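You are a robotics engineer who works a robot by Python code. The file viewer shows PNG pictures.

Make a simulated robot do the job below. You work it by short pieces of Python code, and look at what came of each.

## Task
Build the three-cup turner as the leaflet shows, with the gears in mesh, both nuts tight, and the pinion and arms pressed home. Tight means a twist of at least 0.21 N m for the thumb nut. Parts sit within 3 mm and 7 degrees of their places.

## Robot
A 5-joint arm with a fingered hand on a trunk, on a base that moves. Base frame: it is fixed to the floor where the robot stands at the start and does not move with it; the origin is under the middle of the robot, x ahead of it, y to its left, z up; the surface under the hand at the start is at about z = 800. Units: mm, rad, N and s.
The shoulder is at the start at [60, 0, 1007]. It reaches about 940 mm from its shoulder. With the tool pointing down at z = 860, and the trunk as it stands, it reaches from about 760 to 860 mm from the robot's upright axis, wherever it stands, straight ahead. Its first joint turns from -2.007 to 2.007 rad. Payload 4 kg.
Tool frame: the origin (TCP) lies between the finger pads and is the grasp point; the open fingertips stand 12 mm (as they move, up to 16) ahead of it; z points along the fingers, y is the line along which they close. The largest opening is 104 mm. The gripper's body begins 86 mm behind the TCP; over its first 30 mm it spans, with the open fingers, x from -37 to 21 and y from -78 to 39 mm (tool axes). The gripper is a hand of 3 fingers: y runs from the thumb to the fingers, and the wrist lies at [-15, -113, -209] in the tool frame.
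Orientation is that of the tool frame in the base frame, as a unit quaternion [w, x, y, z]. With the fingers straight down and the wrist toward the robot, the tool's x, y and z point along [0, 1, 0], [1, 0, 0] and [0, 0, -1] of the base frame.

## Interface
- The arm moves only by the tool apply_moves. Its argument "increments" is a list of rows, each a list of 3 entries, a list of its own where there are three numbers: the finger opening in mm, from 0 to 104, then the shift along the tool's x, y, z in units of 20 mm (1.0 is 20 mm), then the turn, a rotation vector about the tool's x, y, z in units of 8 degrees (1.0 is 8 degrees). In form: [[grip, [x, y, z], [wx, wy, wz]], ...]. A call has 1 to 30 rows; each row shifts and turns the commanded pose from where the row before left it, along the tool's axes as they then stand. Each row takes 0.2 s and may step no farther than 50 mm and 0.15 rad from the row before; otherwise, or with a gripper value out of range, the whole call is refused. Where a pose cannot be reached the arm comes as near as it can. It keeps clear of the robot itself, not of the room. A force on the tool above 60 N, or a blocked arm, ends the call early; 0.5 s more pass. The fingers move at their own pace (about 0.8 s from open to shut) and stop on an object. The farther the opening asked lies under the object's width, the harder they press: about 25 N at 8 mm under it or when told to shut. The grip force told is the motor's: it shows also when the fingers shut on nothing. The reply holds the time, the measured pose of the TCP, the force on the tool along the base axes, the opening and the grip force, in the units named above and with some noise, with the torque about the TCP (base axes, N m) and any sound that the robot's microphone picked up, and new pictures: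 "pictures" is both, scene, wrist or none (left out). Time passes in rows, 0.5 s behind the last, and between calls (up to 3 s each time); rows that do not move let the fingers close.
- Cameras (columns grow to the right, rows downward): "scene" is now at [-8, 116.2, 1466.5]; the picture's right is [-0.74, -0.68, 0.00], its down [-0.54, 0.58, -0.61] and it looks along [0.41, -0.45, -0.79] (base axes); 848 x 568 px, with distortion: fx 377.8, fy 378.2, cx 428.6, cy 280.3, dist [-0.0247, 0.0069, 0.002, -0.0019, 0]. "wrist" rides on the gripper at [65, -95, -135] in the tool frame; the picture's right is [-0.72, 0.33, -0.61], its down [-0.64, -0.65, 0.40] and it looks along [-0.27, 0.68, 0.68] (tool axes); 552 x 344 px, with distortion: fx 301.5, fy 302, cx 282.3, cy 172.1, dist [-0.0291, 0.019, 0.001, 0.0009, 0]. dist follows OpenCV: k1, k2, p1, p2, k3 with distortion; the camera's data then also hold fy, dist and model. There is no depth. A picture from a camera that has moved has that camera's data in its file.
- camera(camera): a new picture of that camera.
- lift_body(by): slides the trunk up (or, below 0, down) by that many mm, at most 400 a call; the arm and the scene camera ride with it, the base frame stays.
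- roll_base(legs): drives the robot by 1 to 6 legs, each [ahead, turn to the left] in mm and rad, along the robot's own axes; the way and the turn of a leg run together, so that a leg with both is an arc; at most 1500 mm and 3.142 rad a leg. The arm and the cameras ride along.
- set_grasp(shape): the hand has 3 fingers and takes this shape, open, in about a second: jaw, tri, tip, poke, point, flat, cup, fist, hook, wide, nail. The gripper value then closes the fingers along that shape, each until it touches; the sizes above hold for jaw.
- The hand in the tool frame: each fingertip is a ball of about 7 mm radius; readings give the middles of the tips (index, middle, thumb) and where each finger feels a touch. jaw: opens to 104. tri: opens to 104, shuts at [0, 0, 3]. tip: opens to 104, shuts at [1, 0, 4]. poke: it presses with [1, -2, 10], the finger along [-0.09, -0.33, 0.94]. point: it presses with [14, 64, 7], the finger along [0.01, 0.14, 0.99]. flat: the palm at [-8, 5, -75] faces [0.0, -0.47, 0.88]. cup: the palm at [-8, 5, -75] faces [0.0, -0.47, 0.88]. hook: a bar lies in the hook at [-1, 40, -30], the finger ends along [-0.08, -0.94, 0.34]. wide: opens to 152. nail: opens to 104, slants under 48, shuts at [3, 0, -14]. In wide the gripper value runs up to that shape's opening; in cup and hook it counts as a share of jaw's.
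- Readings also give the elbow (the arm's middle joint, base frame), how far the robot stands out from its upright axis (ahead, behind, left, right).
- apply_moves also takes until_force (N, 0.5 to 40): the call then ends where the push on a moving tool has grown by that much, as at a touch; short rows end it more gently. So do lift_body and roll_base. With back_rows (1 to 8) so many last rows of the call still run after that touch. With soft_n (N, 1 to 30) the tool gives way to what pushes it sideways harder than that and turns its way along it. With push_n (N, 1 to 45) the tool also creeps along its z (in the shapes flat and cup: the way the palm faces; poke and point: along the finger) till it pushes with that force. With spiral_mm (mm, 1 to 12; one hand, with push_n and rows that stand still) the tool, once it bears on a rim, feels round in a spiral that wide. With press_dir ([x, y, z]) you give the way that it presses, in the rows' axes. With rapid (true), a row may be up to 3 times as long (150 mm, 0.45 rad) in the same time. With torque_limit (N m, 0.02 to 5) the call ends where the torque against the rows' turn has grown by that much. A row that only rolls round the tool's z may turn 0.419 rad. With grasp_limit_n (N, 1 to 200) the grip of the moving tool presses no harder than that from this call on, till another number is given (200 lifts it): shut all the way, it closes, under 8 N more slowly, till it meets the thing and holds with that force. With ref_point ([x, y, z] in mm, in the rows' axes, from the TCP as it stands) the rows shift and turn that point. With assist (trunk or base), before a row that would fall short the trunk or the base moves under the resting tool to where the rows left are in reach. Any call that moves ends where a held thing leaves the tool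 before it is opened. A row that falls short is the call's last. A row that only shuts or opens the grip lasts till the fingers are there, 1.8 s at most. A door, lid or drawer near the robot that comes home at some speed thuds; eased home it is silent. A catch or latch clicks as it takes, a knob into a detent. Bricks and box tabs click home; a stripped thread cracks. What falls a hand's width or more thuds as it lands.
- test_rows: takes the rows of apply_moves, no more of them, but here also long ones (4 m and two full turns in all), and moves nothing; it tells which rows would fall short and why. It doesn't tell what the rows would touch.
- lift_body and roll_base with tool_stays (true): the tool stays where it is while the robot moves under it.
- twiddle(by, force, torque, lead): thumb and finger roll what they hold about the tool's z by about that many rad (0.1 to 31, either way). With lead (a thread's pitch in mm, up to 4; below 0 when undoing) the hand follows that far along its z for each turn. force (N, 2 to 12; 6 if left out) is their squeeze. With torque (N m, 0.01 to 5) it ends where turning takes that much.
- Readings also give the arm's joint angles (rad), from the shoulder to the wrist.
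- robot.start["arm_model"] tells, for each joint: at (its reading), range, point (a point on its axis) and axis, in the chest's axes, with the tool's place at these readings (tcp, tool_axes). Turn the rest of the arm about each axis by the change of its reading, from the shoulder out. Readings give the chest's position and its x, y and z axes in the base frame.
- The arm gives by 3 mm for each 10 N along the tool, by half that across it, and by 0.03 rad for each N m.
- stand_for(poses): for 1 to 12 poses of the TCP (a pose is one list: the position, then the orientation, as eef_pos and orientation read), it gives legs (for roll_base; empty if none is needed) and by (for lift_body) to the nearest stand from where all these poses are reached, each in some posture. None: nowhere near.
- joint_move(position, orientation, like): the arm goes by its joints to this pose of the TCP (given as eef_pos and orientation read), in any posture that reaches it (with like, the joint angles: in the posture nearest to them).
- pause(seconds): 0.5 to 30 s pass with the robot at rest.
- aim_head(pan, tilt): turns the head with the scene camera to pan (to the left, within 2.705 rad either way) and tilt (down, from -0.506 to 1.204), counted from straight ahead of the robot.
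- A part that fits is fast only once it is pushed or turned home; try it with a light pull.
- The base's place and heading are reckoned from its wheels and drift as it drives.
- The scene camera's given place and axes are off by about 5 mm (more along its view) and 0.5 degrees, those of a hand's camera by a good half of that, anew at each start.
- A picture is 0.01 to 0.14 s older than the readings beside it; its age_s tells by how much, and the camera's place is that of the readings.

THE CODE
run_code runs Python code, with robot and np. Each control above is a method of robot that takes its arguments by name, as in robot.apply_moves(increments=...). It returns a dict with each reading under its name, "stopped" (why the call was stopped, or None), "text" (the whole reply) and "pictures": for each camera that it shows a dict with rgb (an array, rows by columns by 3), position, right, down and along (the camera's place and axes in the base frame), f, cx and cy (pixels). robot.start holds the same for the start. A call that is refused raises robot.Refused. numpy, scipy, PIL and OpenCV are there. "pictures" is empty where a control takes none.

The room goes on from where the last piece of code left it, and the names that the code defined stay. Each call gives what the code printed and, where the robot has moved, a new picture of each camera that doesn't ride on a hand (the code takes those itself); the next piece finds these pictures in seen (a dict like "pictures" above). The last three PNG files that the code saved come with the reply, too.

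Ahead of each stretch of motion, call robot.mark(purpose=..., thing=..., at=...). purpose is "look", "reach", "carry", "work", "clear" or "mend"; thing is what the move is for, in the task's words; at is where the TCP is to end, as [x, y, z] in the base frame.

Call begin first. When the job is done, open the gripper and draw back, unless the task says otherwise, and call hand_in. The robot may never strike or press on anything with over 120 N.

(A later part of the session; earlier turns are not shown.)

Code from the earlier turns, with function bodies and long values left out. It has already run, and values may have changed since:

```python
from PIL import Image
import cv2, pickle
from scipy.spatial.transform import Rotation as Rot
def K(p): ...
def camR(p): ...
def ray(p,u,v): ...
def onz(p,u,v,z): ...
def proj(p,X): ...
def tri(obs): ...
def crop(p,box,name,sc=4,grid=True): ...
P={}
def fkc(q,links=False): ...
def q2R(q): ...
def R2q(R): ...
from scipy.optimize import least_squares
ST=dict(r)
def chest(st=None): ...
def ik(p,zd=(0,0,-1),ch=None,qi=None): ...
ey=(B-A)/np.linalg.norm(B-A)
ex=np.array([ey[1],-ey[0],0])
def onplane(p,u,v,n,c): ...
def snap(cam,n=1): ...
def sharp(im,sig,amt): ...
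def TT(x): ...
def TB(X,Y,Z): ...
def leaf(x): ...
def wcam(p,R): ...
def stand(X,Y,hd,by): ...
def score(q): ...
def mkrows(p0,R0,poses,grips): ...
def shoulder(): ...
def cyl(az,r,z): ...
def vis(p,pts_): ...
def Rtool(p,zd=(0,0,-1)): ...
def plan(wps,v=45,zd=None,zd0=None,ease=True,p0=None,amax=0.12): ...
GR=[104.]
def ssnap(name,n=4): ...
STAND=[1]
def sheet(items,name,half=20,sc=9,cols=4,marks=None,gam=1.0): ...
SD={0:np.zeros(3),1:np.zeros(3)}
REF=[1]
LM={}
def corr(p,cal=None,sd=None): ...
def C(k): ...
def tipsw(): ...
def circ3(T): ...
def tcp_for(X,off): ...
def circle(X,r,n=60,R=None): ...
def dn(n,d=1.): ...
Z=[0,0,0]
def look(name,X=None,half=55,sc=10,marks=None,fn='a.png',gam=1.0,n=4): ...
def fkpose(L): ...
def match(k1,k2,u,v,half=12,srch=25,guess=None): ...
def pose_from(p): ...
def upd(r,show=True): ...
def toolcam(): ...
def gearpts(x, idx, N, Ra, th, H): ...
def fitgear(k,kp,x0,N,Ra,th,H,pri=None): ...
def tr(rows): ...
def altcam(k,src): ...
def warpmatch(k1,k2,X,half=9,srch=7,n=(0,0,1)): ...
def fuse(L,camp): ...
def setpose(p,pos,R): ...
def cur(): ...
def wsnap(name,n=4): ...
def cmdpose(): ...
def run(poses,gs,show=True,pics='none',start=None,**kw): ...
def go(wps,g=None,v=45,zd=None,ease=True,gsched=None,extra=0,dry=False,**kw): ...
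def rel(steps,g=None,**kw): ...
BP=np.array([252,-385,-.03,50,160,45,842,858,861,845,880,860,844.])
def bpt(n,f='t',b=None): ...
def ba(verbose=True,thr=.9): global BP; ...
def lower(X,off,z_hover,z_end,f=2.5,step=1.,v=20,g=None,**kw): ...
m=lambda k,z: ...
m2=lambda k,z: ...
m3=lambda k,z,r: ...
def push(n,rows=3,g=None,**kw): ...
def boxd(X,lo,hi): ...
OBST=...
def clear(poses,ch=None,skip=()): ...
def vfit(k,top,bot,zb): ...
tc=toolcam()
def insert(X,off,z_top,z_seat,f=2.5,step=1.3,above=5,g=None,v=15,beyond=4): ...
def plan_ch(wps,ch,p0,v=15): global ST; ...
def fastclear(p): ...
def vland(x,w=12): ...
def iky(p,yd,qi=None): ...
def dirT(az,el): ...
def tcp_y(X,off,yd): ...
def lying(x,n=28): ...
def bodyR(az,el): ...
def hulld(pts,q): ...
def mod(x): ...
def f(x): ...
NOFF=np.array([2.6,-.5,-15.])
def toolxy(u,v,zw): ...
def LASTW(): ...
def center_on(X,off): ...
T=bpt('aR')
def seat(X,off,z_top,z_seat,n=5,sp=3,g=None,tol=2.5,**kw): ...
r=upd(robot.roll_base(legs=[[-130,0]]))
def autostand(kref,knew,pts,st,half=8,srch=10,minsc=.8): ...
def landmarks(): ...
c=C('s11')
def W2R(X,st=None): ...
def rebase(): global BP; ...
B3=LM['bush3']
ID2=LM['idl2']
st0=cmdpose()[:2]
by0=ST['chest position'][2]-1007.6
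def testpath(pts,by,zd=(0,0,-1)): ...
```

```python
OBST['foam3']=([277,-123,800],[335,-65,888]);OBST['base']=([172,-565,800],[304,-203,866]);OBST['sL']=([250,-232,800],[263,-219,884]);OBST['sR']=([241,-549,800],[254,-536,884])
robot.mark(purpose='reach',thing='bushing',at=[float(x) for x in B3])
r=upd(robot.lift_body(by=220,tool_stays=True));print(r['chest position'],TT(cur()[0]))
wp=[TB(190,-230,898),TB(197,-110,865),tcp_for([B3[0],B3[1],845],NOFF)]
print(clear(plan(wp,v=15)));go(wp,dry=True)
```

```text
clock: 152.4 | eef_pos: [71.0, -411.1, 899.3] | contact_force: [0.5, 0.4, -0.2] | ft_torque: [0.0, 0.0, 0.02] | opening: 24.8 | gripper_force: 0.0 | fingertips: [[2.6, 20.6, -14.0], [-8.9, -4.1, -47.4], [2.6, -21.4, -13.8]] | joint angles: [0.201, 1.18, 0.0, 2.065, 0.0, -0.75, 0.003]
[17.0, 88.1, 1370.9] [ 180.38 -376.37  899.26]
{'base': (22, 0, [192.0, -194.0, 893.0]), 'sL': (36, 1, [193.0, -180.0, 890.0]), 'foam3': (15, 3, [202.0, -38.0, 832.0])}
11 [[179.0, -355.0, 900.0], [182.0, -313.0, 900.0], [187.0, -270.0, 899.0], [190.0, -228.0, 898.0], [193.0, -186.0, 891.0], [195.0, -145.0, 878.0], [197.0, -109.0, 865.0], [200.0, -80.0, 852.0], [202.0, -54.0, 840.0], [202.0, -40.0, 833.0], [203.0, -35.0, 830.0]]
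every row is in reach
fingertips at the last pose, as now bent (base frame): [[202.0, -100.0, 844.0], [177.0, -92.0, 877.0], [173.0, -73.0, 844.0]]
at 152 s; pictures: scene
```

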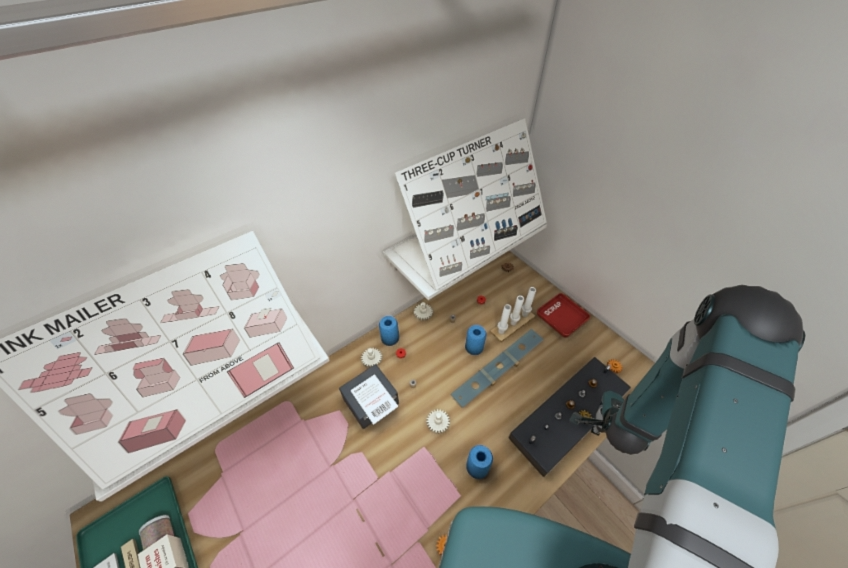

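```python
go(wp,g=22,v=40,extra=1)
look('w50',X=B3,half=42,marks=np.r_[circle(B3,6.5),circle(B3-[0,0,12],11)]);crop(P['w50'],(0,0,552,344),'b.png',2.4)
```

```text
clock: 155.3 | eef_pos: [184.6, -87.9, 830.3] | contact_force: [-0.3, 0.1, -0.1] | ft_torque: [-0.01, -0.01, 0.02] | opening: 22.2 | gripper_force: 0.1 | fingertips: [[2.2, 18.3, -14.0], [-8.9, -4.1, -47.4], [1.9, -19.4, -15.4]] | joint angles: [-0.579, 1.696, 0.0, 2.34, 0.0, -1.541, 0.002] | joints allow a turn about the tool's z of: [0.0, 0.0]
  at [201.89 -34.34 830.6 ] moved [ 21.51 342.02 -68.65] vs cmd [-0.73  0.21  0.6 ] rot err [-0.08  0.1   0.07]
at 155 s; pictures: scene, a.png, b.png
```

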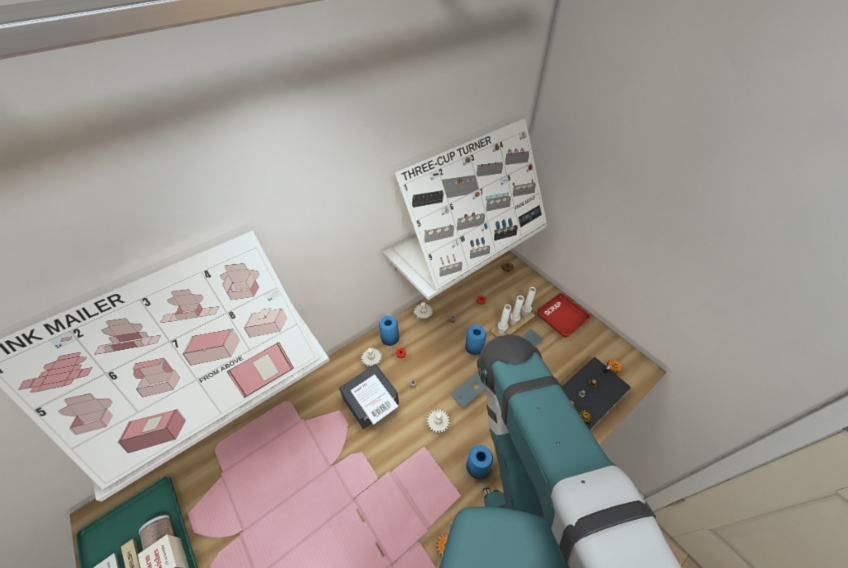

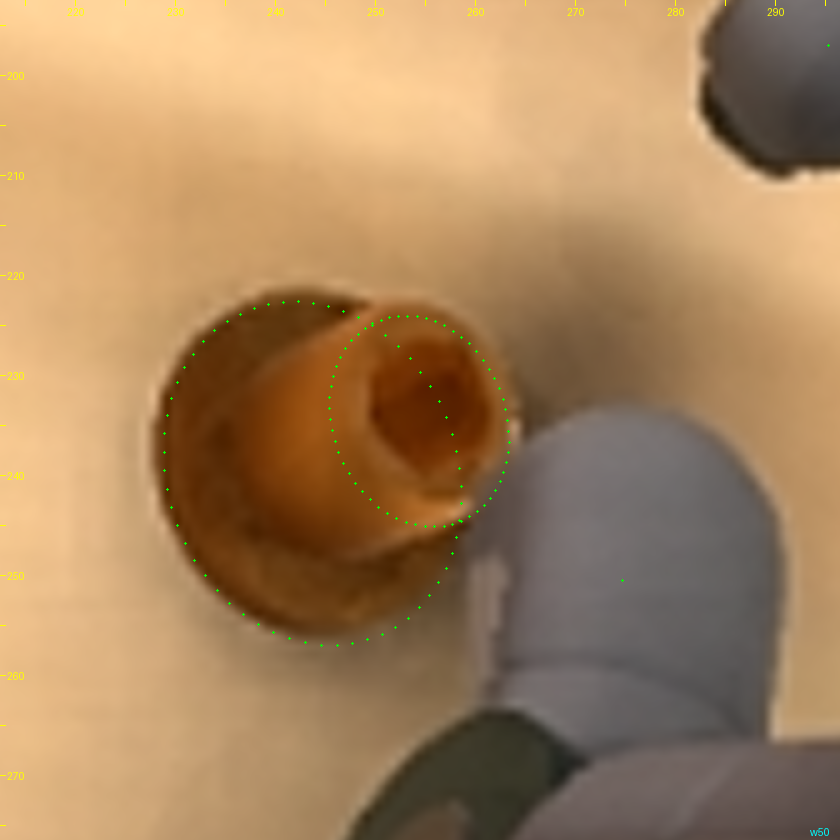

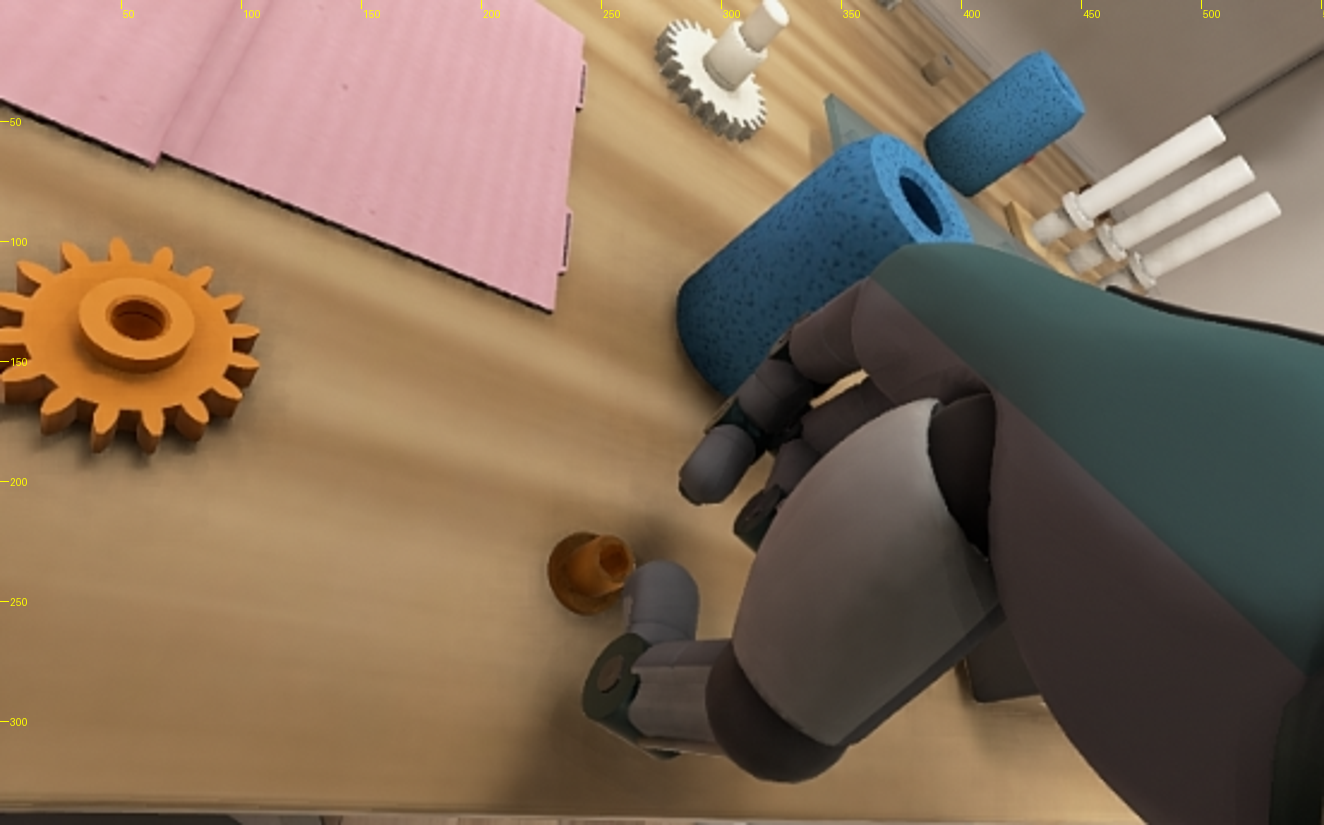

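```python
B3=onz(C('w50'),255.2,233,814.8);print(TT(B3))
NOFF=np.array([2.7,-1,-15.])
go([tcp_for([B3[0],B3[1],824],NOFF),tcp_for([B3[0],B3[1],812],NOFF)],g=22,v=12,until_force=3)
look('w51',X=cur()[0]+[0,0,10],half=35,marks=circle(cur()[0]+cur()[1]@[2.7,-1,0]+[0,0,814.8-cur()[0][2]],6.5))
```

```text
[204.45 -32.51 814.8 ]
clock: 157.3 | eef_pos: [186.6, -89.9, 796.4] | contact_force: [0.2, 0.0, 0.2] | ft_torque: [-0.02, -0.01, -0.01] | opening: 22.2 | gripper_force: 0.1 | fingertips: [[2.2, 18.3, -14.0], [-8.9, -4.1, -47.4], [1.9, -19.4, -15.4]] | joint angles: [-0.583, 1.77, 0.0, 2.229, 0.0, -1.506, 0.005] | joints allow a turn about the tool's z of: [0.0, 0.0]
  at [204.45 -35.29 797.05] moved [  2.56  -0.95 -33.55] vs cmd [0.3  0.07 0.05] rot err [-0.13  0.18  0.01]
at 157 s; pictures: scene, a.png
```

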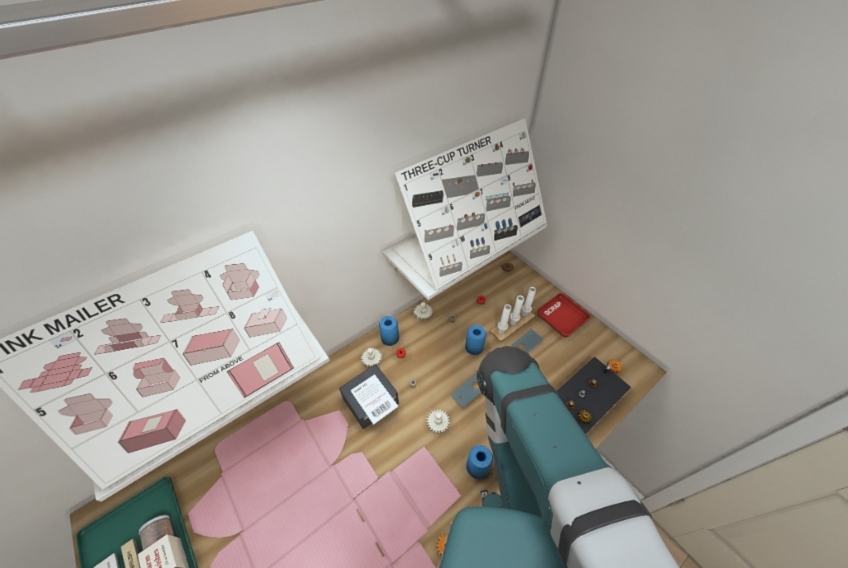

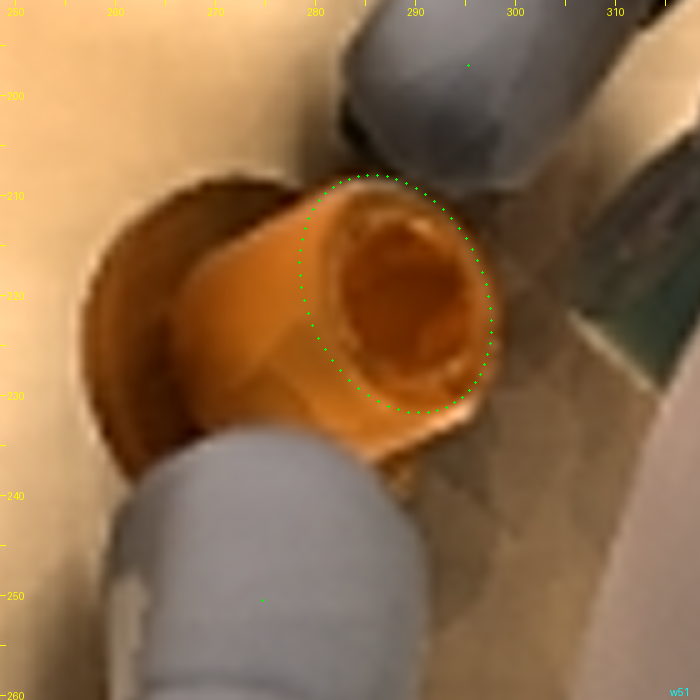

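```python
r=rel([Z,Z],g=0,grasp_limit_n=6)
T=bpt('aL');OFF=np.array([2.5,-.9,-2.8]);t_=tcp_for(T+[0,0,24],OFF)
robot.mark(purpose='carry',thing='bushing',at=[float(x) for x in t_])
r=rel([[0,0,3],[0,0,8],[0,0,12]],g=0,show=False)
if not r['stopped']:
    wp=[TB(200,-70,865),TB(205,-190,897),TB(228,-265,893),t_];print(clear(plan(wp,v=15)))
    go(wp,g=0,v=35,extra=1)
look('w52',X=T+[0,0,20],half=45,marks=np.r_[circle(T,4)])
```

```text
clock: 158.8 | eef_pos: [186.6, -89.9, 796.6] | contact_force: [-0.7, 0.0, 0.3] | ft_torque: [0.02, -0.02, -0.03] | opening: 9.4 | gripper_force: 6.3 | fingertips: [[3.6, 10.8, -13.9], [-8.6, -2.8, -54.8], [2.9, -14.2, -16.1]] | touch: [[3.0, 6.3, -12.1], -, [4.3, -8.0, -15.0]] | joint angles: [-0.583, 1.77, 0.0, 2.229, 0.0, -1.506, 0.003] | joints allow a turn about the tool's z of: [0.0, 0.0]
  at [204.44 -35.33 797.13] moved [-0.01 -0.03  0.08] vs cmd [ 0.34 -0.05 -0.18] rot err [-0.14  0.14 -0.03] 
{'foam3': (14, 3, [203.0, -39.0, 827.0]), 'base': (8, 0, [252.0, -286.0, 880.0]), 'sL': (25, 0, [219.0, -247.0, 895.0])}
clock: 162.4 | eef_pos: [163.8, -341.6, 877.4] | contact_force: [-0.2, -0.2, -0.4] | ft_torque: [-0.03, -0.03, -0.02] | opening: 8.5 | gripper_force: 6.3 | fingertips: [[5.0, 9.8, -14.2], [-9.0, -2.2, -59.0], [2.9, -13.7, -15.4]] | touch: [[2.5, 5.5, -14.0], -, [3.6, -8.4, -15.0]] | joint angles: [-0.049, 1.253, 0.0, 2.138, 0.0, -0.892, 0.003] | joints allow a turn about the tool's z of: [0.0, 0.0]
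  at [ 251.91 -284.94  878.1 ] moved [  48.   -249.39   57.85] vs cmd [-0.09  0.61 -1.58] rot err [0.2  0.13 0.11]
at 162 s; pictures: scene, a.png
```

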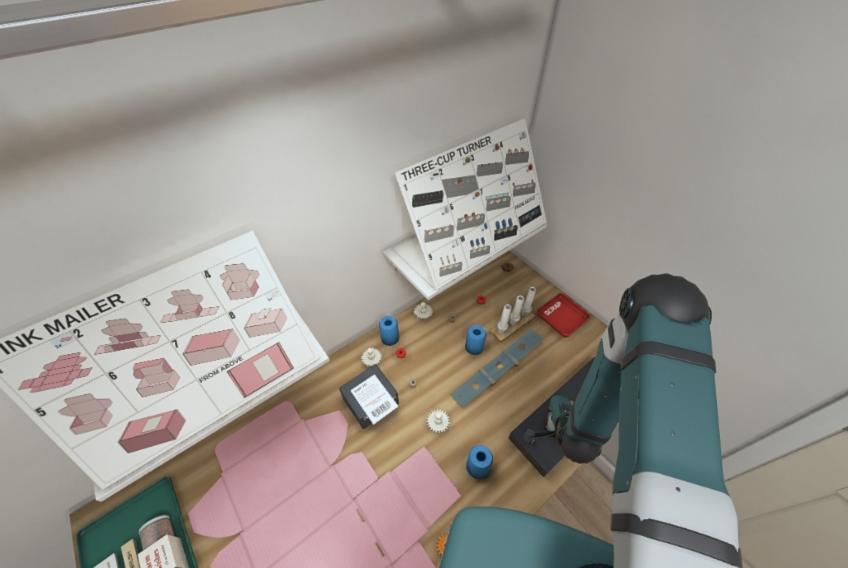

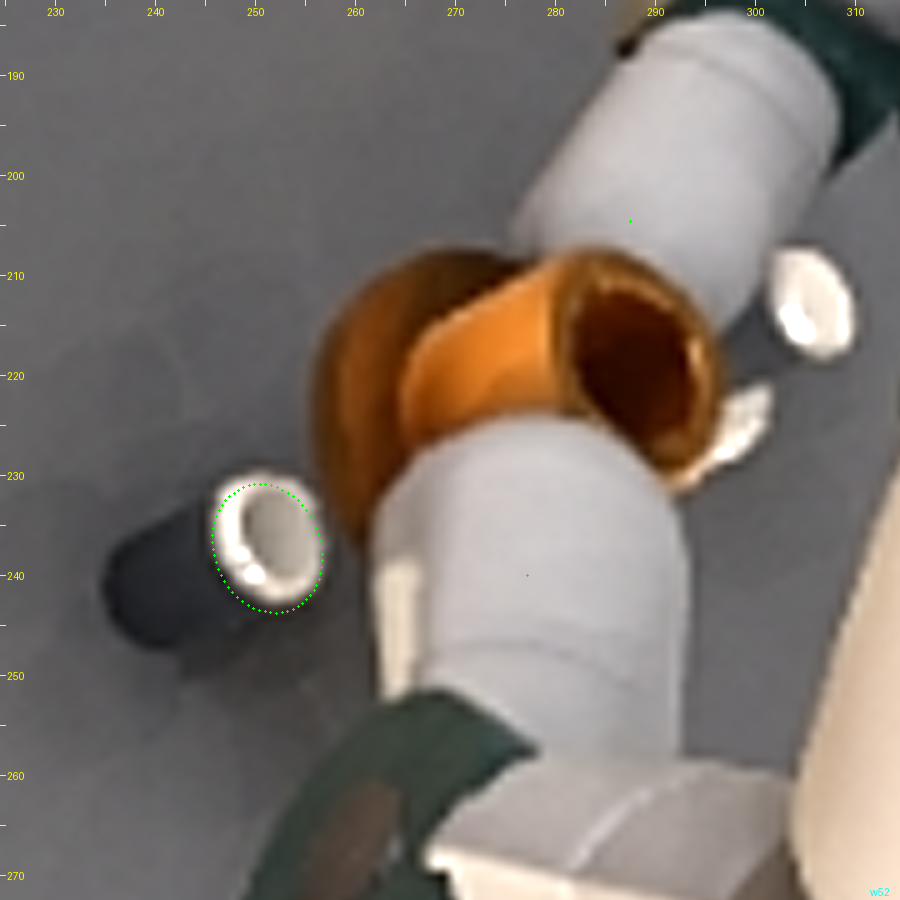

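```python
T2=onz(C('w52'),251.9,235.9,858.5);print(TT(T2-T),onz(tc,288,218.7,-17.8));T=.4*T+.6*T2
OFF=np.r_[onz(tc,288,218.7,-17.8)[:2],-2.8]
r=seat(T,OFF,858.5,845,f=4)
look('w53',X=T,half=40,marks=np.r_[circle(bpt('aL',847),11),circle(bpt('aL',859.3),6.7)])
```

```text
[ 0.68 -0.79  0.02] [  3.21  -0.58 -17.8 ]
clock: 165.3 | eef_pos: [164.0, -343.1, 855.7] | contact_force: [-0.4, 0.7, 2.2] | ft_torque: [0.03, -0.02, -0.03] | opening: 8.6 | gripper_force: 5.9 | fingertips: [[5.0, 9.8, -14.2], [-9.0, -2.2, -59.0], [2.9, -13.7, -15.4]] | touch: [[3.1, 6.4, -13.7], -, [4.2, -8.1, -13.0]] | joint angles: [-0.047, 1.321, 0.0, 2.077, 0.0, -0.899, 0.003] | joints allow a turn about the tool's z of: [0.0, 0.0] | stopped in row 12: the force on the tool changed by as much as was asked; the commanded pose now lies on the row's line, as far along as the tool got
  at [ 252.05 -286.42  856.02] moved [  0.14  -1.48 -22.08] vs cmd [ 0.41 -0.28 17.82] rot err [0.17 0.11 0.1 ] STOP
  part bottom at [ 254.43 -284.2   858.83]
clock: 169.4 | eef_pos: [164.5, -343.8, 842.2] | contact_force: [0.1, 0.5, 3.2] | mean force: [-0.43, 1.46, 1.76] | ft_torque: [-0.04, 0.03, 0.01] | opening: 8.5 | gripper_force: 6.2 | fingertips: [[3.1, 10.3, -13.5], [-9.0, -2.2, -59.0], [2.9, -13.7, -15.4]] | touch: [[3.3, 5.8, -10.4], -, [3.3, -8.6, -15.3]] | joint angles: [-0.047, 1.368, 0.0, 2.047, 0.0, -0.93, 0.005] | joints allow a turn about the tool's z of: [0.0, 0.0] | the tool went since the first touch: [-0.1, 0.3, -10.3] | stopped in row 3: it sank and bears again, or is held from two sides; the commanded pose is now the measured one
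  at [ 252.04 -285.7   842.68] moved [ -0.02   0.72 -13.34]
  part bottom at [ 254.39 -283.44  845.48]
at 169 s; pictures: scene, a.png
```

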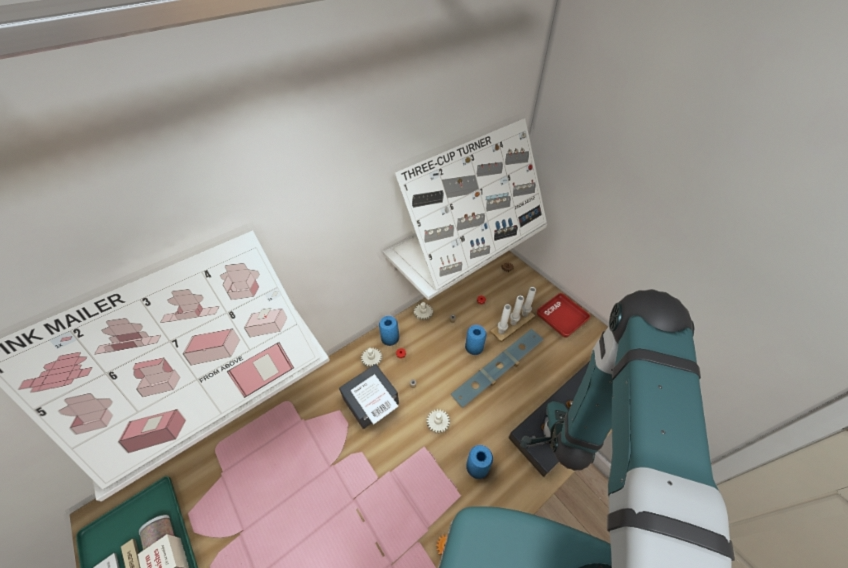

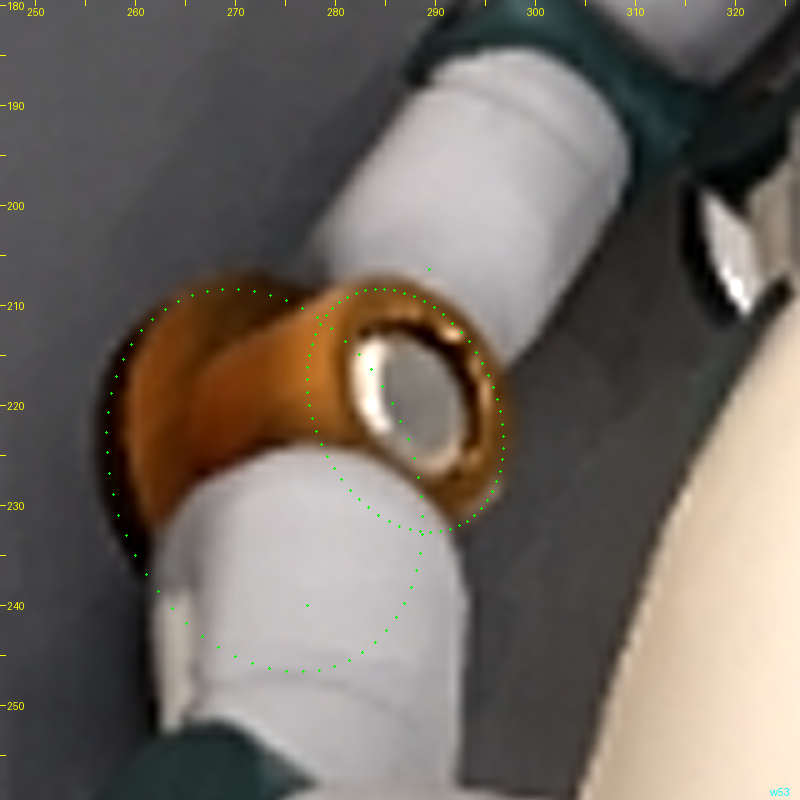

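```python
from scipy.ndimage import map_coordinates
def TA(a): return np.outer(np.cos(a),ex)+np.outer(np.sin(a),ey)
def topview(k,X,half=40,res=.2):
    c=C(k);g=np.arange(-half,half,res);A,B=np.meshgrid(g,g);pts=np.array(X)+(-B.ravel())[:,None]*ex+(-A.ravel())[:,None]*ey
    uv=proj(c,pts).astype(np.float32);return cv2.remap(P[k].get('f32',P[k]['rgb']).astype(np.float32),uv[:,0].reshape(A.shape),uv[:,1].reshape(A.shape),cv2.INTER_CUBIC)
def gearphase(k,X,N,Ra,arc=None,feat=None,rng=3):
    """phase (deg, table frame) of a tooth and refined centre from the top face's ring of teeth"""
    c=C(k);im=P[k].get('f32',P[k]['rgb']).astype(np.float32);f=feat(im) if feat else im.mean(2)
    a=np.linspace(0,2*np.pi,N*16,endpoint=False)
    if arc is not None: a=np.radians(arc[0])+np.arange(int(round((arc[1]-arc[0])/360*N))*16)*2*np.pi/N/16
    def coef(x):
        z=0
        for rr in (Ra-3.6,Ra-2.6,Ra-1.6):
            uv=proj(c,np.array(X)+x[0]*ex+x[1]*ey+rr*TA(a));v=map_coordinates(f,[uv[:,1],uv[:,0]],order=1,mode='nearest');z=z+((v-v.mean())*np.exp(1j*N*a)).mean()
        return z
    from scipy.optimize import minimize
    best=(0,0)
    if rng:
        G=[(i,j) for i in np.arange(-rng,rng+.1,.75) for j in np.arange(-rng,rng+.1,.75)];best=max(G,key=lambda x:abs(coef(x)));best=minimize(lambda x:-abs(coef(x)),best,method='Nelder-Mead',options=dict(xatol=.05,fatol=.01,initial_simplex=np.array(best)+[[0,0],[.4,0],[0,.4]])).x
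    z=coef(best);return np.degrees(np.angle(z))/N,np.array(X)+best[0]*ex+best[1]*ey,abs(z)
def showphase(items,name,half=38,res=.16):
    from PIL import ImageDraw
    ims=[]
    for k,X,N,Ra,ph in items:
        a=topview(k,X,half,res);a=255*(a/max(np.percentile(a,99.5),60)).clip(0,1);im=Image.fromarray(a.astype(np.uint8));d=ImageDraw.Draw(im)
        for i in range(N):
            t=np.radians(ph+i*360/N);d.line([(half-(Ra-4)*np.sin(t))/res,(half-(Ra-4)*np.cos(t))/res,(half-Ra*np.sin(t))/res,(half-Ra*np.cos(t))/res],fill=(0,255,0))
        d.text((3,3),k,fill='cyan');ims.append(im)
    W=ims[0].width;n=min(len(ims),3);out=Image.new('RGB',(W*n,W*((len(ims)+2)//3)))
    for i,im in enumerate(ims):out.paste(im,((i%3)*W,(i//3)*W))
    out.save(name)
def atz(X,z): return np.array([X[0],X[1],z],float)
its=[];PH={}
for nm,k,X,N,Ra,arc in [('pin','w16',bpt('m',856.5),12,17,None),('g1','w4b',atz(LM['g1top'],809.5),24,32,None),('g1','w3',atz(LM['g1top'],809.5),24,32,None),('g3','s2',atz(LM['g3top'],809.5),24,32,None),('g2','s2',atz(LM['g2top'],809.5),24,32,None),('g3','s7',atz(LM['g3top'],809.5),24,32,None)]:
    ph,Xc,q=gearphase(k,X,N,Ra,arc);print(nm,k,round(ph,2),TT(Xc),round(q,1));its.append((k,Xc,N,Ra,ph));PH[nm]=PH.get(nm,ph)
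showphase(its,'a.png')
def yaw_at(X):
    y=TT(Rtool(atz(X,880))[:,1]);return np.degrees(np.arctan2(y[1],y[0]))
def wrap(a,p): return (a+p/2)%p-p/2
th=np.degrees(BP[2]);needM=th+180+7.5-wrap(PH['pin']-th,30)/2;print('need',wrap(needM,15))
sh=TT(shoulder())
def az_at(X):
    d=TT(X)-sh;return np.degrees(np.arctan2(d[1],d[0])-np.arcsin(15.1/np.hypot(*d[:2])))
for g in ('g1','g2','g3'): print(g,'error at the middle',wrap(PH[g]+az_at(bpt('aM'))-az_at(LM[g+'top'])-needM,15))
```

```text
pin w16 8.87 [ 205.77 -383.09  856.5 ] 44.5
g1 w4b -4.58 [ 768.84 -291.27  809.5 ] 56.3
g1 w3 -4.66 [ 767.89 -291.66  809.5 ] 66.8
g3 s2 -6.05 [456.42 -91.28 809.5 ] 46.5
g2 s2 1.99 [734.68 -61.24 809.5 ] 24.4
g3 s7 -6.14 [456.35 -91.31 809.5 ] 47.5
need 0.706759376949833
g1 error at the middle 1.2467364114930035
g2 error at the middle 7.115202084041016
g3 error at the middle -6.593921529820875
at 169 s; pictures: a.png
```

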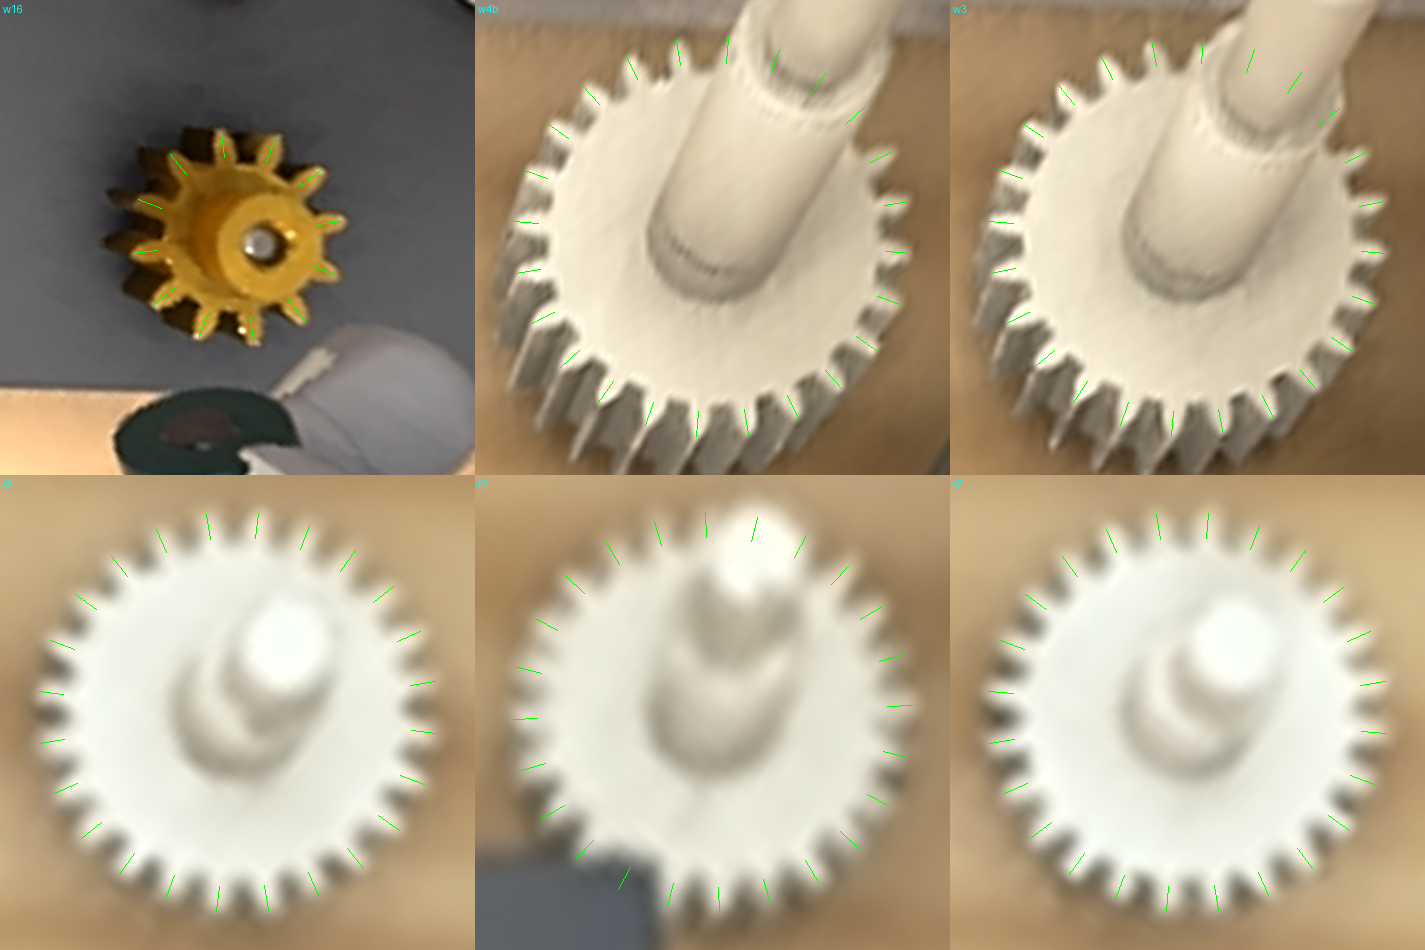

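```python
print(cur()); print(cmdpose()); print(shoulder(), chest())
print(LM)
print(OBST)
```

```text
(array([ 164.64, -343.57,  842.68]), array([[ 0.96,  0.29,  0.01],
       [ 0.29, -0.96, -0.01],
       [ 0.  ,  0.01, -1.  ]]))
(array([ 164.19, -344.35,  841.62]), array([[ 0.96,  0.29,  0.01],
       [ 0.29, -0.96, -0.01],
       [ 0.  ,  0.01, -1.  ]]), array([[  2.75,   9.88, -14.01],
       [ -8.73,  -1.92, -59.02],
       [  2.75, -14.16, -15.03]]))
[  32.26   30.35 1370.7 ] (array([  17.1,   88.4, 1370.7]), array([[ 0.25,  0.97,  0.  ],
       [-0.97,  0.25, -0.  ],
       [-0.  ,  0.  ,  1.  ]]))
{'pinion': array([ 543.38, -457.03,  816.82]), 'g1top': array([ 661.4 , -491.68,  846.13]), 'sp2': array([ 562.35, -519.05,  818.67]), 'nutL': array([ 625.44, -320.9 ,  813.17]), 'orR': array([  66.22, -651.75,  815.81]), 'plHR': array([ 308.  , -603.03,  816.02]), 'plBR': array([ 324.65, -545.84,  817.73]), 'foam1': array([ 450.8 , -469.74,  887.29]), 'foam2': array([ 689.92, -347.71,  885.85]), 'baseFR': array([ 130.39, -620.55,  843.77]), 'baseNR': array([  14.12, -584.38,  842.87]), 'shelfFL': array([ 552.36, -364.05, 1094.13]), 'shelfFLb': array([ 550.2 , -361.26, 1084.97]), 'bushR': array([ 532.97, -719.15,  814.81]), 'nutR': array([ 524.96, -644.27,  812.8 ]), 'arm1': array([ 409.8 , -571.39,  934.12]), 'sp1': array([ 533.47, -260.41,  818.65]), 'bushL': array([711.12, -66.49, 817.89]), 'plBM': array([ 354.97, -450.38,  816.85]), 'g3top': array([ 413.04, -211.79,  846.  ]), 'g2top': array([ 688.95, -259.72,  846.  ]), 'foam3': array([ 268.23, -173.31,  887.  ]), 'bush3': array([186.91, -86.2 , 815.  ]), 'idl2': array([245.47,  13.11, 817.  ])}
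{'shelfR': ([629, -645, 1084], [850, -197, 1400]), 'shelfL': ([632, 77, 1084], [850, 900, 1400]), 'brR': ([760, -250, 1010], [850, -215, 1090]), 'wallB': ([820, -900, 700], [900, 900, 2000]), 'wallR': ([0, -900, 700], [900, -735, 2000]), 'foam1': ([535, -357, 800], [591, -301, 887]), 'foam2': ([732, -174, 800], [788, -118, 887]), 'foam3': ([277, -123, 800], [335, -65, 888]), 'arms': ([540, -550, 800], [565, -425, 934]), 'box': ([563, -45, 800], [678, 77, 872]), 'base': ([172, -565, 800], [304, -203, 866]), 'sL': ([250, -232, 800], [263, -219, 884]), 'sR': ([241, -549, 800], [254, -536, 884])}
at 169 s; pictures: scene
```

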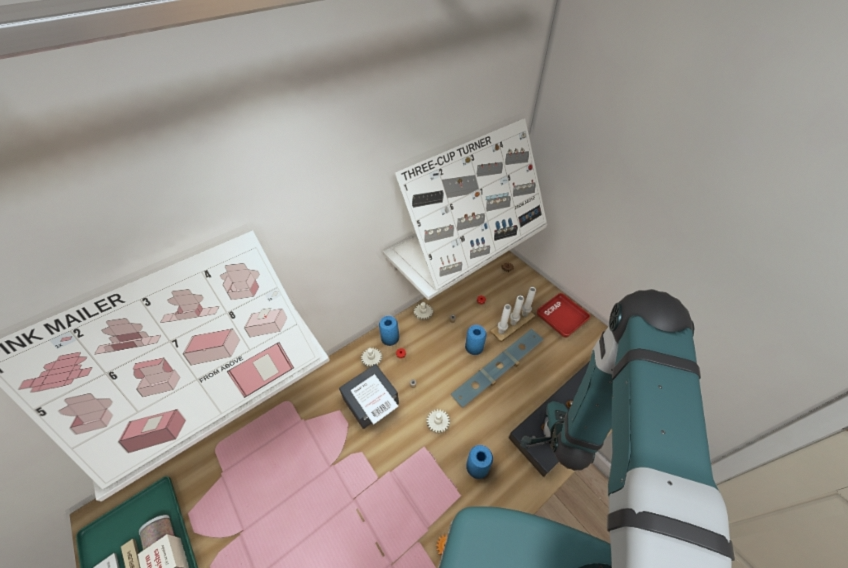

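```python
st=cmdpose()[:2]
G3=LM['g3top'].copy()
wps=[st[0]+[0,0,45],TB(330,-225,905),atz(G3,880)]
poses=plan(wps,v=45,p0=st[0]);print(len(poses),[TT(a).round().tolist() for a,b in poses]);print(clear(poses,skip=('base',)))
print(clear([(atz(G3,819),Rtool(atz(G3,819)))]))
c0,Rc0=chest();bynow=c0[2]-1007;print('by',bynow)
G1=LM['g1top'];print(TT(G1))
for by in (130,160,200,250):
    ch=(np.array([c0[0],c0[1],1007+by]),Rc0);s_=ch[0]+Rc0@[60,0,0]
    for tl in (6,10,14,18,22,26):
        d=(G1-s_)[:2];d/=np.linalg.norm(d);zd=np.r_[d*np.sin(np.radians(tl)),-np.cos(np.radians(tl))]
        out=[]
        for z in (819,835):
            p=atz(G1,z);q,R,e=ik(p,zd,ch);out.append((round(e,1),round(q[2],2),{k:v[:2] for k,v in clear([(p,R)],ch).items()}))
        print(by,tl,out)
```

```text
10 [[252.0, -287.0, 862.0], [262.0, -280.0, 895.0], [294.0, -257.0, 902.0], [324.0, -230.0, 905.0], [354.0, -202.0, 905.0], [382.0, -174.0, 902.0], [410.0, -145.0, 897.0], [436.0, -115.0, 889.0], [449.0, -99.0, 883.0], [455.0, -91.0, 880.0]]
{'sL': (18, 2, [252.0, -287.0, 862.0])}
{}
by 363.70000000000005
[ 770.35 -292.84  846.13]
130 6 [(np.float64(0.0), np.float64(0.44), {'shelfR': (23, 13), 'wallB': (-5, 3)}), (np.float64(0.0), np.float64(0.5), {'shelfR': (8, 13), 'brR': (36, 8), 'wallB': (-5, 3)})]
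130 10 [(np.float64(0.0), np.float64(0.64), {'shelfR': (32, 13), 'wallB': (-1, 3)}), (np.float64(0.0), np.float64(0.68), {'shelfR': (18, 13), 'wallB': (-1, 3)})]
130 14 [(np.float64(0.0), np.float64(0.76), {'wallB': (3, 3)}), (np.float64(0.0), np.float64(0.8), {'shelfR': (31, 13), 'wallB': (3, 3)})]
130 18 [(np.float64(0.0), np.float64(0.85), {'wallB': (8, 3)}), (np.float64(0.0), np.float64(0.88), {'wallB': (8, 3)})]
130 22 [(np.float64(0.0), np.float64(0.92), {'wallB': (13, 3)}), (np.float64(0.0), np.float64(0.95), {'wallB': (13, 3)})]
130 26 [(np.float64(0.0), np.float64(0.97), {'wallB': (17, 3)}), (np.float64(0.0), np.float64(1.0), {'wallB': (17, 3)})]
160 6 [(np.float64(1.2), np.float64(0.21), {'shelfR': (26, 13), 'wallB': (-5, 3)}), (np.float64(0.0), np.float64(0.36), {'shelfR': (8, 13), 'brR': (36, 8), 'wallB': (-5, 3)})]
160 10 [(np.float64(0.0), np.float64(0.54), {'shelfR': (33, 13), 'wallB': (-1, 3)}), (np.float64(0.0), np.float64(0.6), {'shelfR': (18, 13), 'wallB': (-1, 3)})]
160 14 [(np.float64(0.0), np.float64(0.68), {'wallB': (3, 3)}), (np.float64(0.0), np.float64(0.73), {'shelfR': (31, 13), 'wallB': (3, 3)})]
160 18 [(np.float64(0.0), np.float64(0.78), {'wallB': (8, 3)}), (np.float64(0.0), np.float64(0.82), {'wallB': (8, 3)})]
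160 22 [(np.float64(0.0), np.float64(0.85), {'wallB': (13, 3)}), (np.float64(0.0), np.float64(0.89), {'wallB': (13, 3)})]
160 26 [(np.float64(0.0), np.float64(0.9), {'wallB': (17, 3)}), (np.float64(0.0), np.float64(0.94), {'wallB': (17, 3)})]
200 6 [(np.float64(9.9), np.float64(0.21), {'shelfR': (29, 13), 'wallB': (-4, 3)}), (np.float64(6.2), np.float64(0.21), {'shelfR': (13, 13), 'brR': (37, 8), 'wallB': (-5, 3)})]
200 10 [(np.float64(0.9), np.float64(0.21), {'shelfR': (37, 13), 'wallB': (-1, 3)}), (np.float64(0.0), np.float64(0.41), {'shelfR': (19, 13), 'wallB': (-1, 3)})]
200 14 [(np.float64(0.0), np.float64(0.51), {'wallB': (3, 3)}), (np.float64(0.0), np.float64(0.6), {'shelfR': (31, 13), 'wallB': (3, 3)})]
200 18 [(np.float64(0.0), np.float64(0.64), {'wallB': (8, 3)}), (np.float64(0.0), np.float64(0.7), {'wallB': (8, 3)})]
200 22 [(np.float64(0.0), np.float64(0.71), {'wallB': (13, 3)}), (np.float64(0.0), np.float64(0.77), {'wallB': (13, 3)})]
200 26 [(np.float64(0.0), np.float64(0.76), {'wallB': (17, 3)}), (np.float64(0.0), np.float64(0.82), {'wallB': (17, 3)})]
250 6 [(np.float64(23.9), np.float64(0.21), {'shelfR': (34, 13), 'wallB': (-3, 3)}), (np.float64(19.0), np.float64(0.21), {'shelfR': (19, 10), 'brR': (39, 8), 'wallB': (-3, 3)})]
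250 10 [(np.float64(15.8), np.float64(0.21), {'wallB': (0, 3)}), (np.float64(10.7), np.float64(0.21), {'shelfR': (27, 10), 'wallB': (0, 3)})]
250 14 [(np.float64(8.7), np.float64(0.21), {'wallB': (4, 3)}), (np.float64(3.2), np.float64(0.21), {'shelfR': (37, 13), 'wallB': (4, 3)})]
250 18 [(np.float64(2.6), np.float64(0.21), {'wallB': (8, 3)}), (np.float64(0.0), np.float64(0.41), {'wallB': (8, 3)})]
250 22 [(np.float64(0.0), np.float64(0.38), {'wallB': (13, 3)}), (np.float64(0.0), np.float64(0.53), {'wallB': (13, 3)})]
250 26 [(np.float64(0.0), np.float64(0.48), {'wallB': (17, 3)}), (np.float64(0.0), np.float64(0.6), {'wallB': (17, 3)})]
at 169 s; pictures: scene
```

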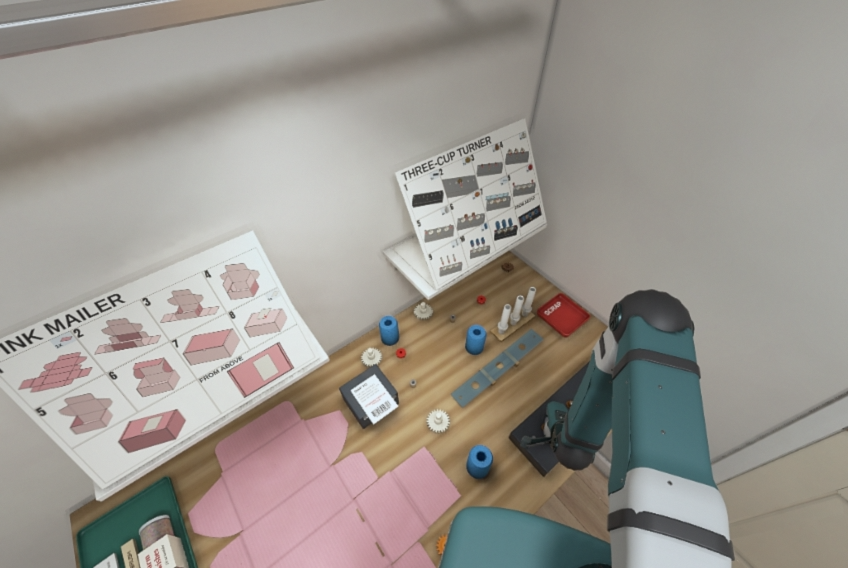

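```python
robot.mark(purpose='clear',thing='bushing',at=(st[0]+[0,0,55]).tolist())
r=rel([Z,[0,0,8],[0,0,22],[0,0,25]],g=24)
robot.mark(purpose='reach',thing='cup gear',at=atz(G3,878).tolist())
r=go([TB(330,-225,905),atz(G3,878)],g=36)
r=robot.set_grasp(shape='tri');upd(r)
GR[0]=104
ssnap('s12');wsnap('w54')
Image.fromarray(P['w54']['rgb']).resize((1104,688),Image.LANCZOS).save('a.png')
u,v=proj(C('s12'),bpt('aL'))[0];sheet([('s12',u+10,v-25)],'b.png',half=50,sc=8)
```

```text
clock: 170.7 | eef_pos: [164.0, -344.6, 898.6] | contact_force: [0.4, 0.5, 0.0] | ft_torque: [-0.02, 0.04, -0.02] | opening: 25.1 | gripper_force: 0.0 | fingertips: [[2.4, 20.7, -14.4], [-8.7, -4.2, -49.3], [1.5, -19.7, -14.8]] | joint angles: [-0.045, 1.19, 0.0, 2.185, 0.0, -0.881, 0.0] | joints allow a turn about the tool's z of: [0.0, 0.0]
  at [ 251.42 -287.05  898.44] moved [-0.62 -1.35 55.76] vs cmd [-0.4  -0.47  1.82] rot err [-0.1  -0.01  0.07] 
clock: 172.9 | eef_pos: [411.0, -210.9, 876.6] | contact_force: [-0.5, -0.2, -1.1] | ft_torque: [-0.01, -0.01, 0.0] | opening: 36.0 | gripper_force: 0.0 | fingertips: [[0.9, 24.9, -13.5], [-8.8, -3.8, -46.9], [1.1, -26.7, -15.4]] | joint angles: [-0.717, 1.244, 0.0, 1.995, 0.0, -0.74, 0.0] | joints allow a turn about the tool's z of: [0.0, 0.0]
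  at [453.77 -90.44 877.44] moved [202.35 196.61 -21.  ] vs cmd [-1.36  0.78 -0.56] rot err [ 0.19 -0.   -0.11] 
clock: 173.8 | eef_pos: [411.1, -210.5, 876.8] | contact_force: [-0.4, 0.5, 0.3] | ft_torque: [0.01, -0.05, 0.01] | opening: 95.2 | gripper_force: 0.0 | fingertips: [[7.2, 55.9, 4.7], [-9.3, 50.4, 5.3], [2.0, -59.0, 2.2]] | joint angles: [-0.719, 1.244, 0.0, 1.995, 0.0, -0.742, 0.0]
at 174 s; pictures: scene, a.png, b.png
```

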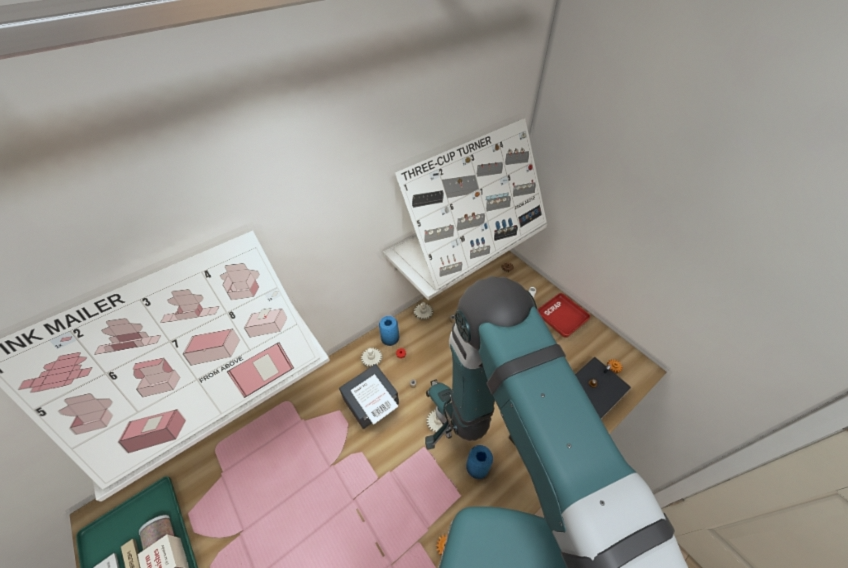

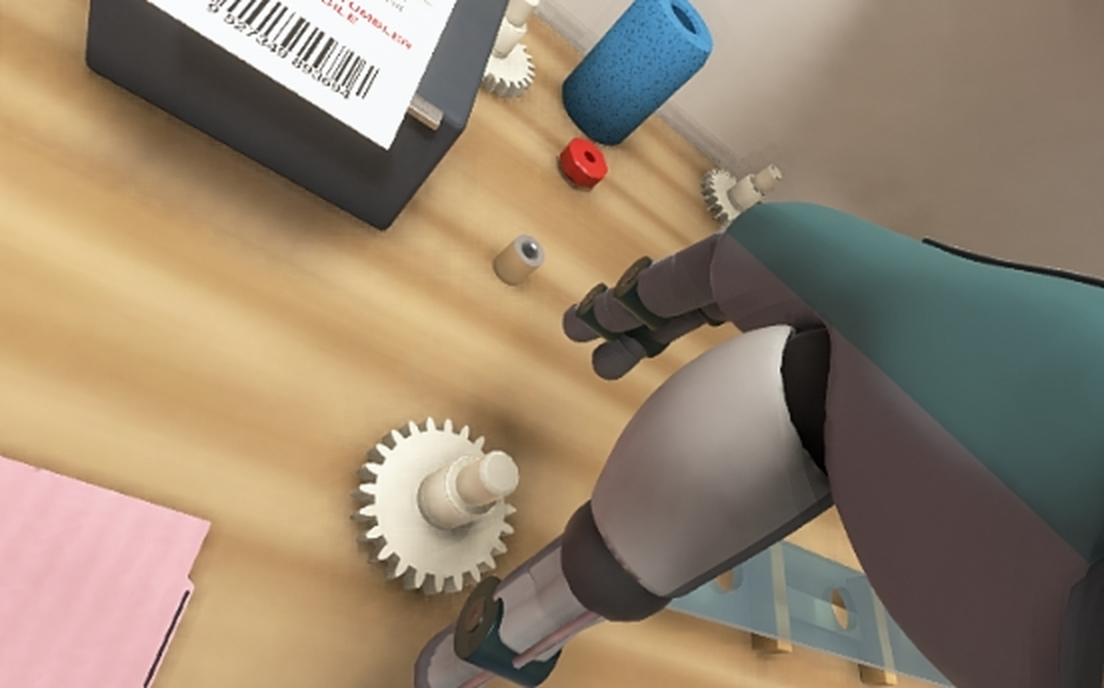

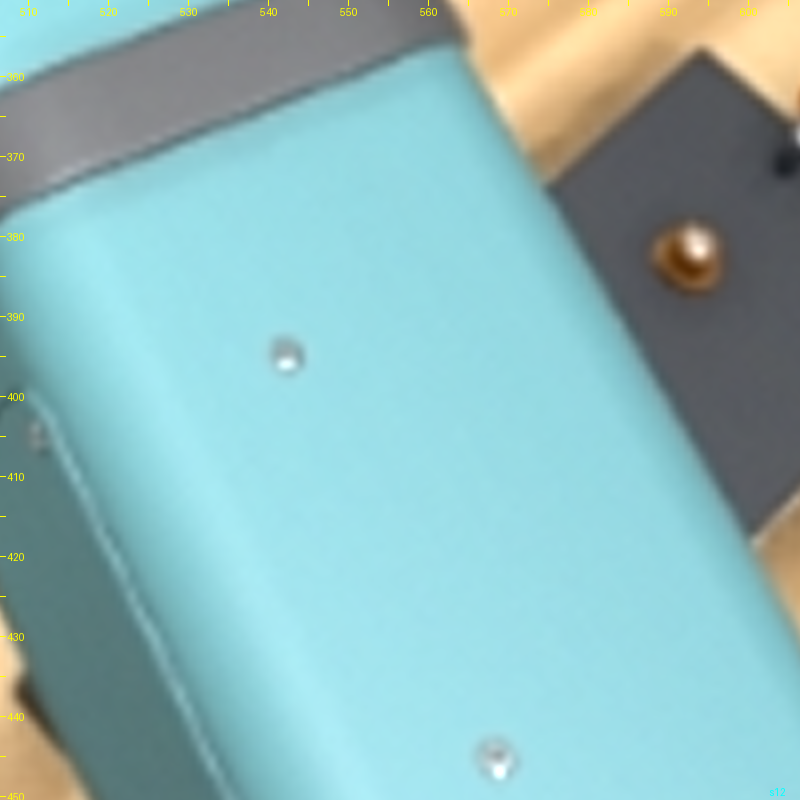

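```python
c=C('w54')
ph,Xc,sc=gearphase('w54',atz(G3,809.5),24,32.5,arc=(-60,180));print(ph,TT(Xc),sc)
u,v=proj(c,atz(Xc,825))[0]
mk=np.r_[circle(atz(Xc,846),7,24),circle(atz(Xc,827.5),9.25,24),circle(atz(Xc,809.5),9.25,24),circle(atz(Xc,809.5),32.5,48),[atz(Xc,846)]]
sheet([('w54',u,v,proj(c,mk))],'a.png',half=55,sc=9,gam=2.0)
u,v=proj(c,LM['g1top'])[0];u2,v2=proj(c,LM['sp1'])[0];u3,v3=proj(c,LM['nutL'])[0]
sheet([('w54',u-8,v+5),('w54',u2,v2),('w54',u3,v3)],'b.png',half=25,sc=9,cols=3)
```

```text
-6.487628435837042 [458.91 -91.9  809.5 ] 89.89077053204765
at 174 s; pictures: a.png, b.png
```

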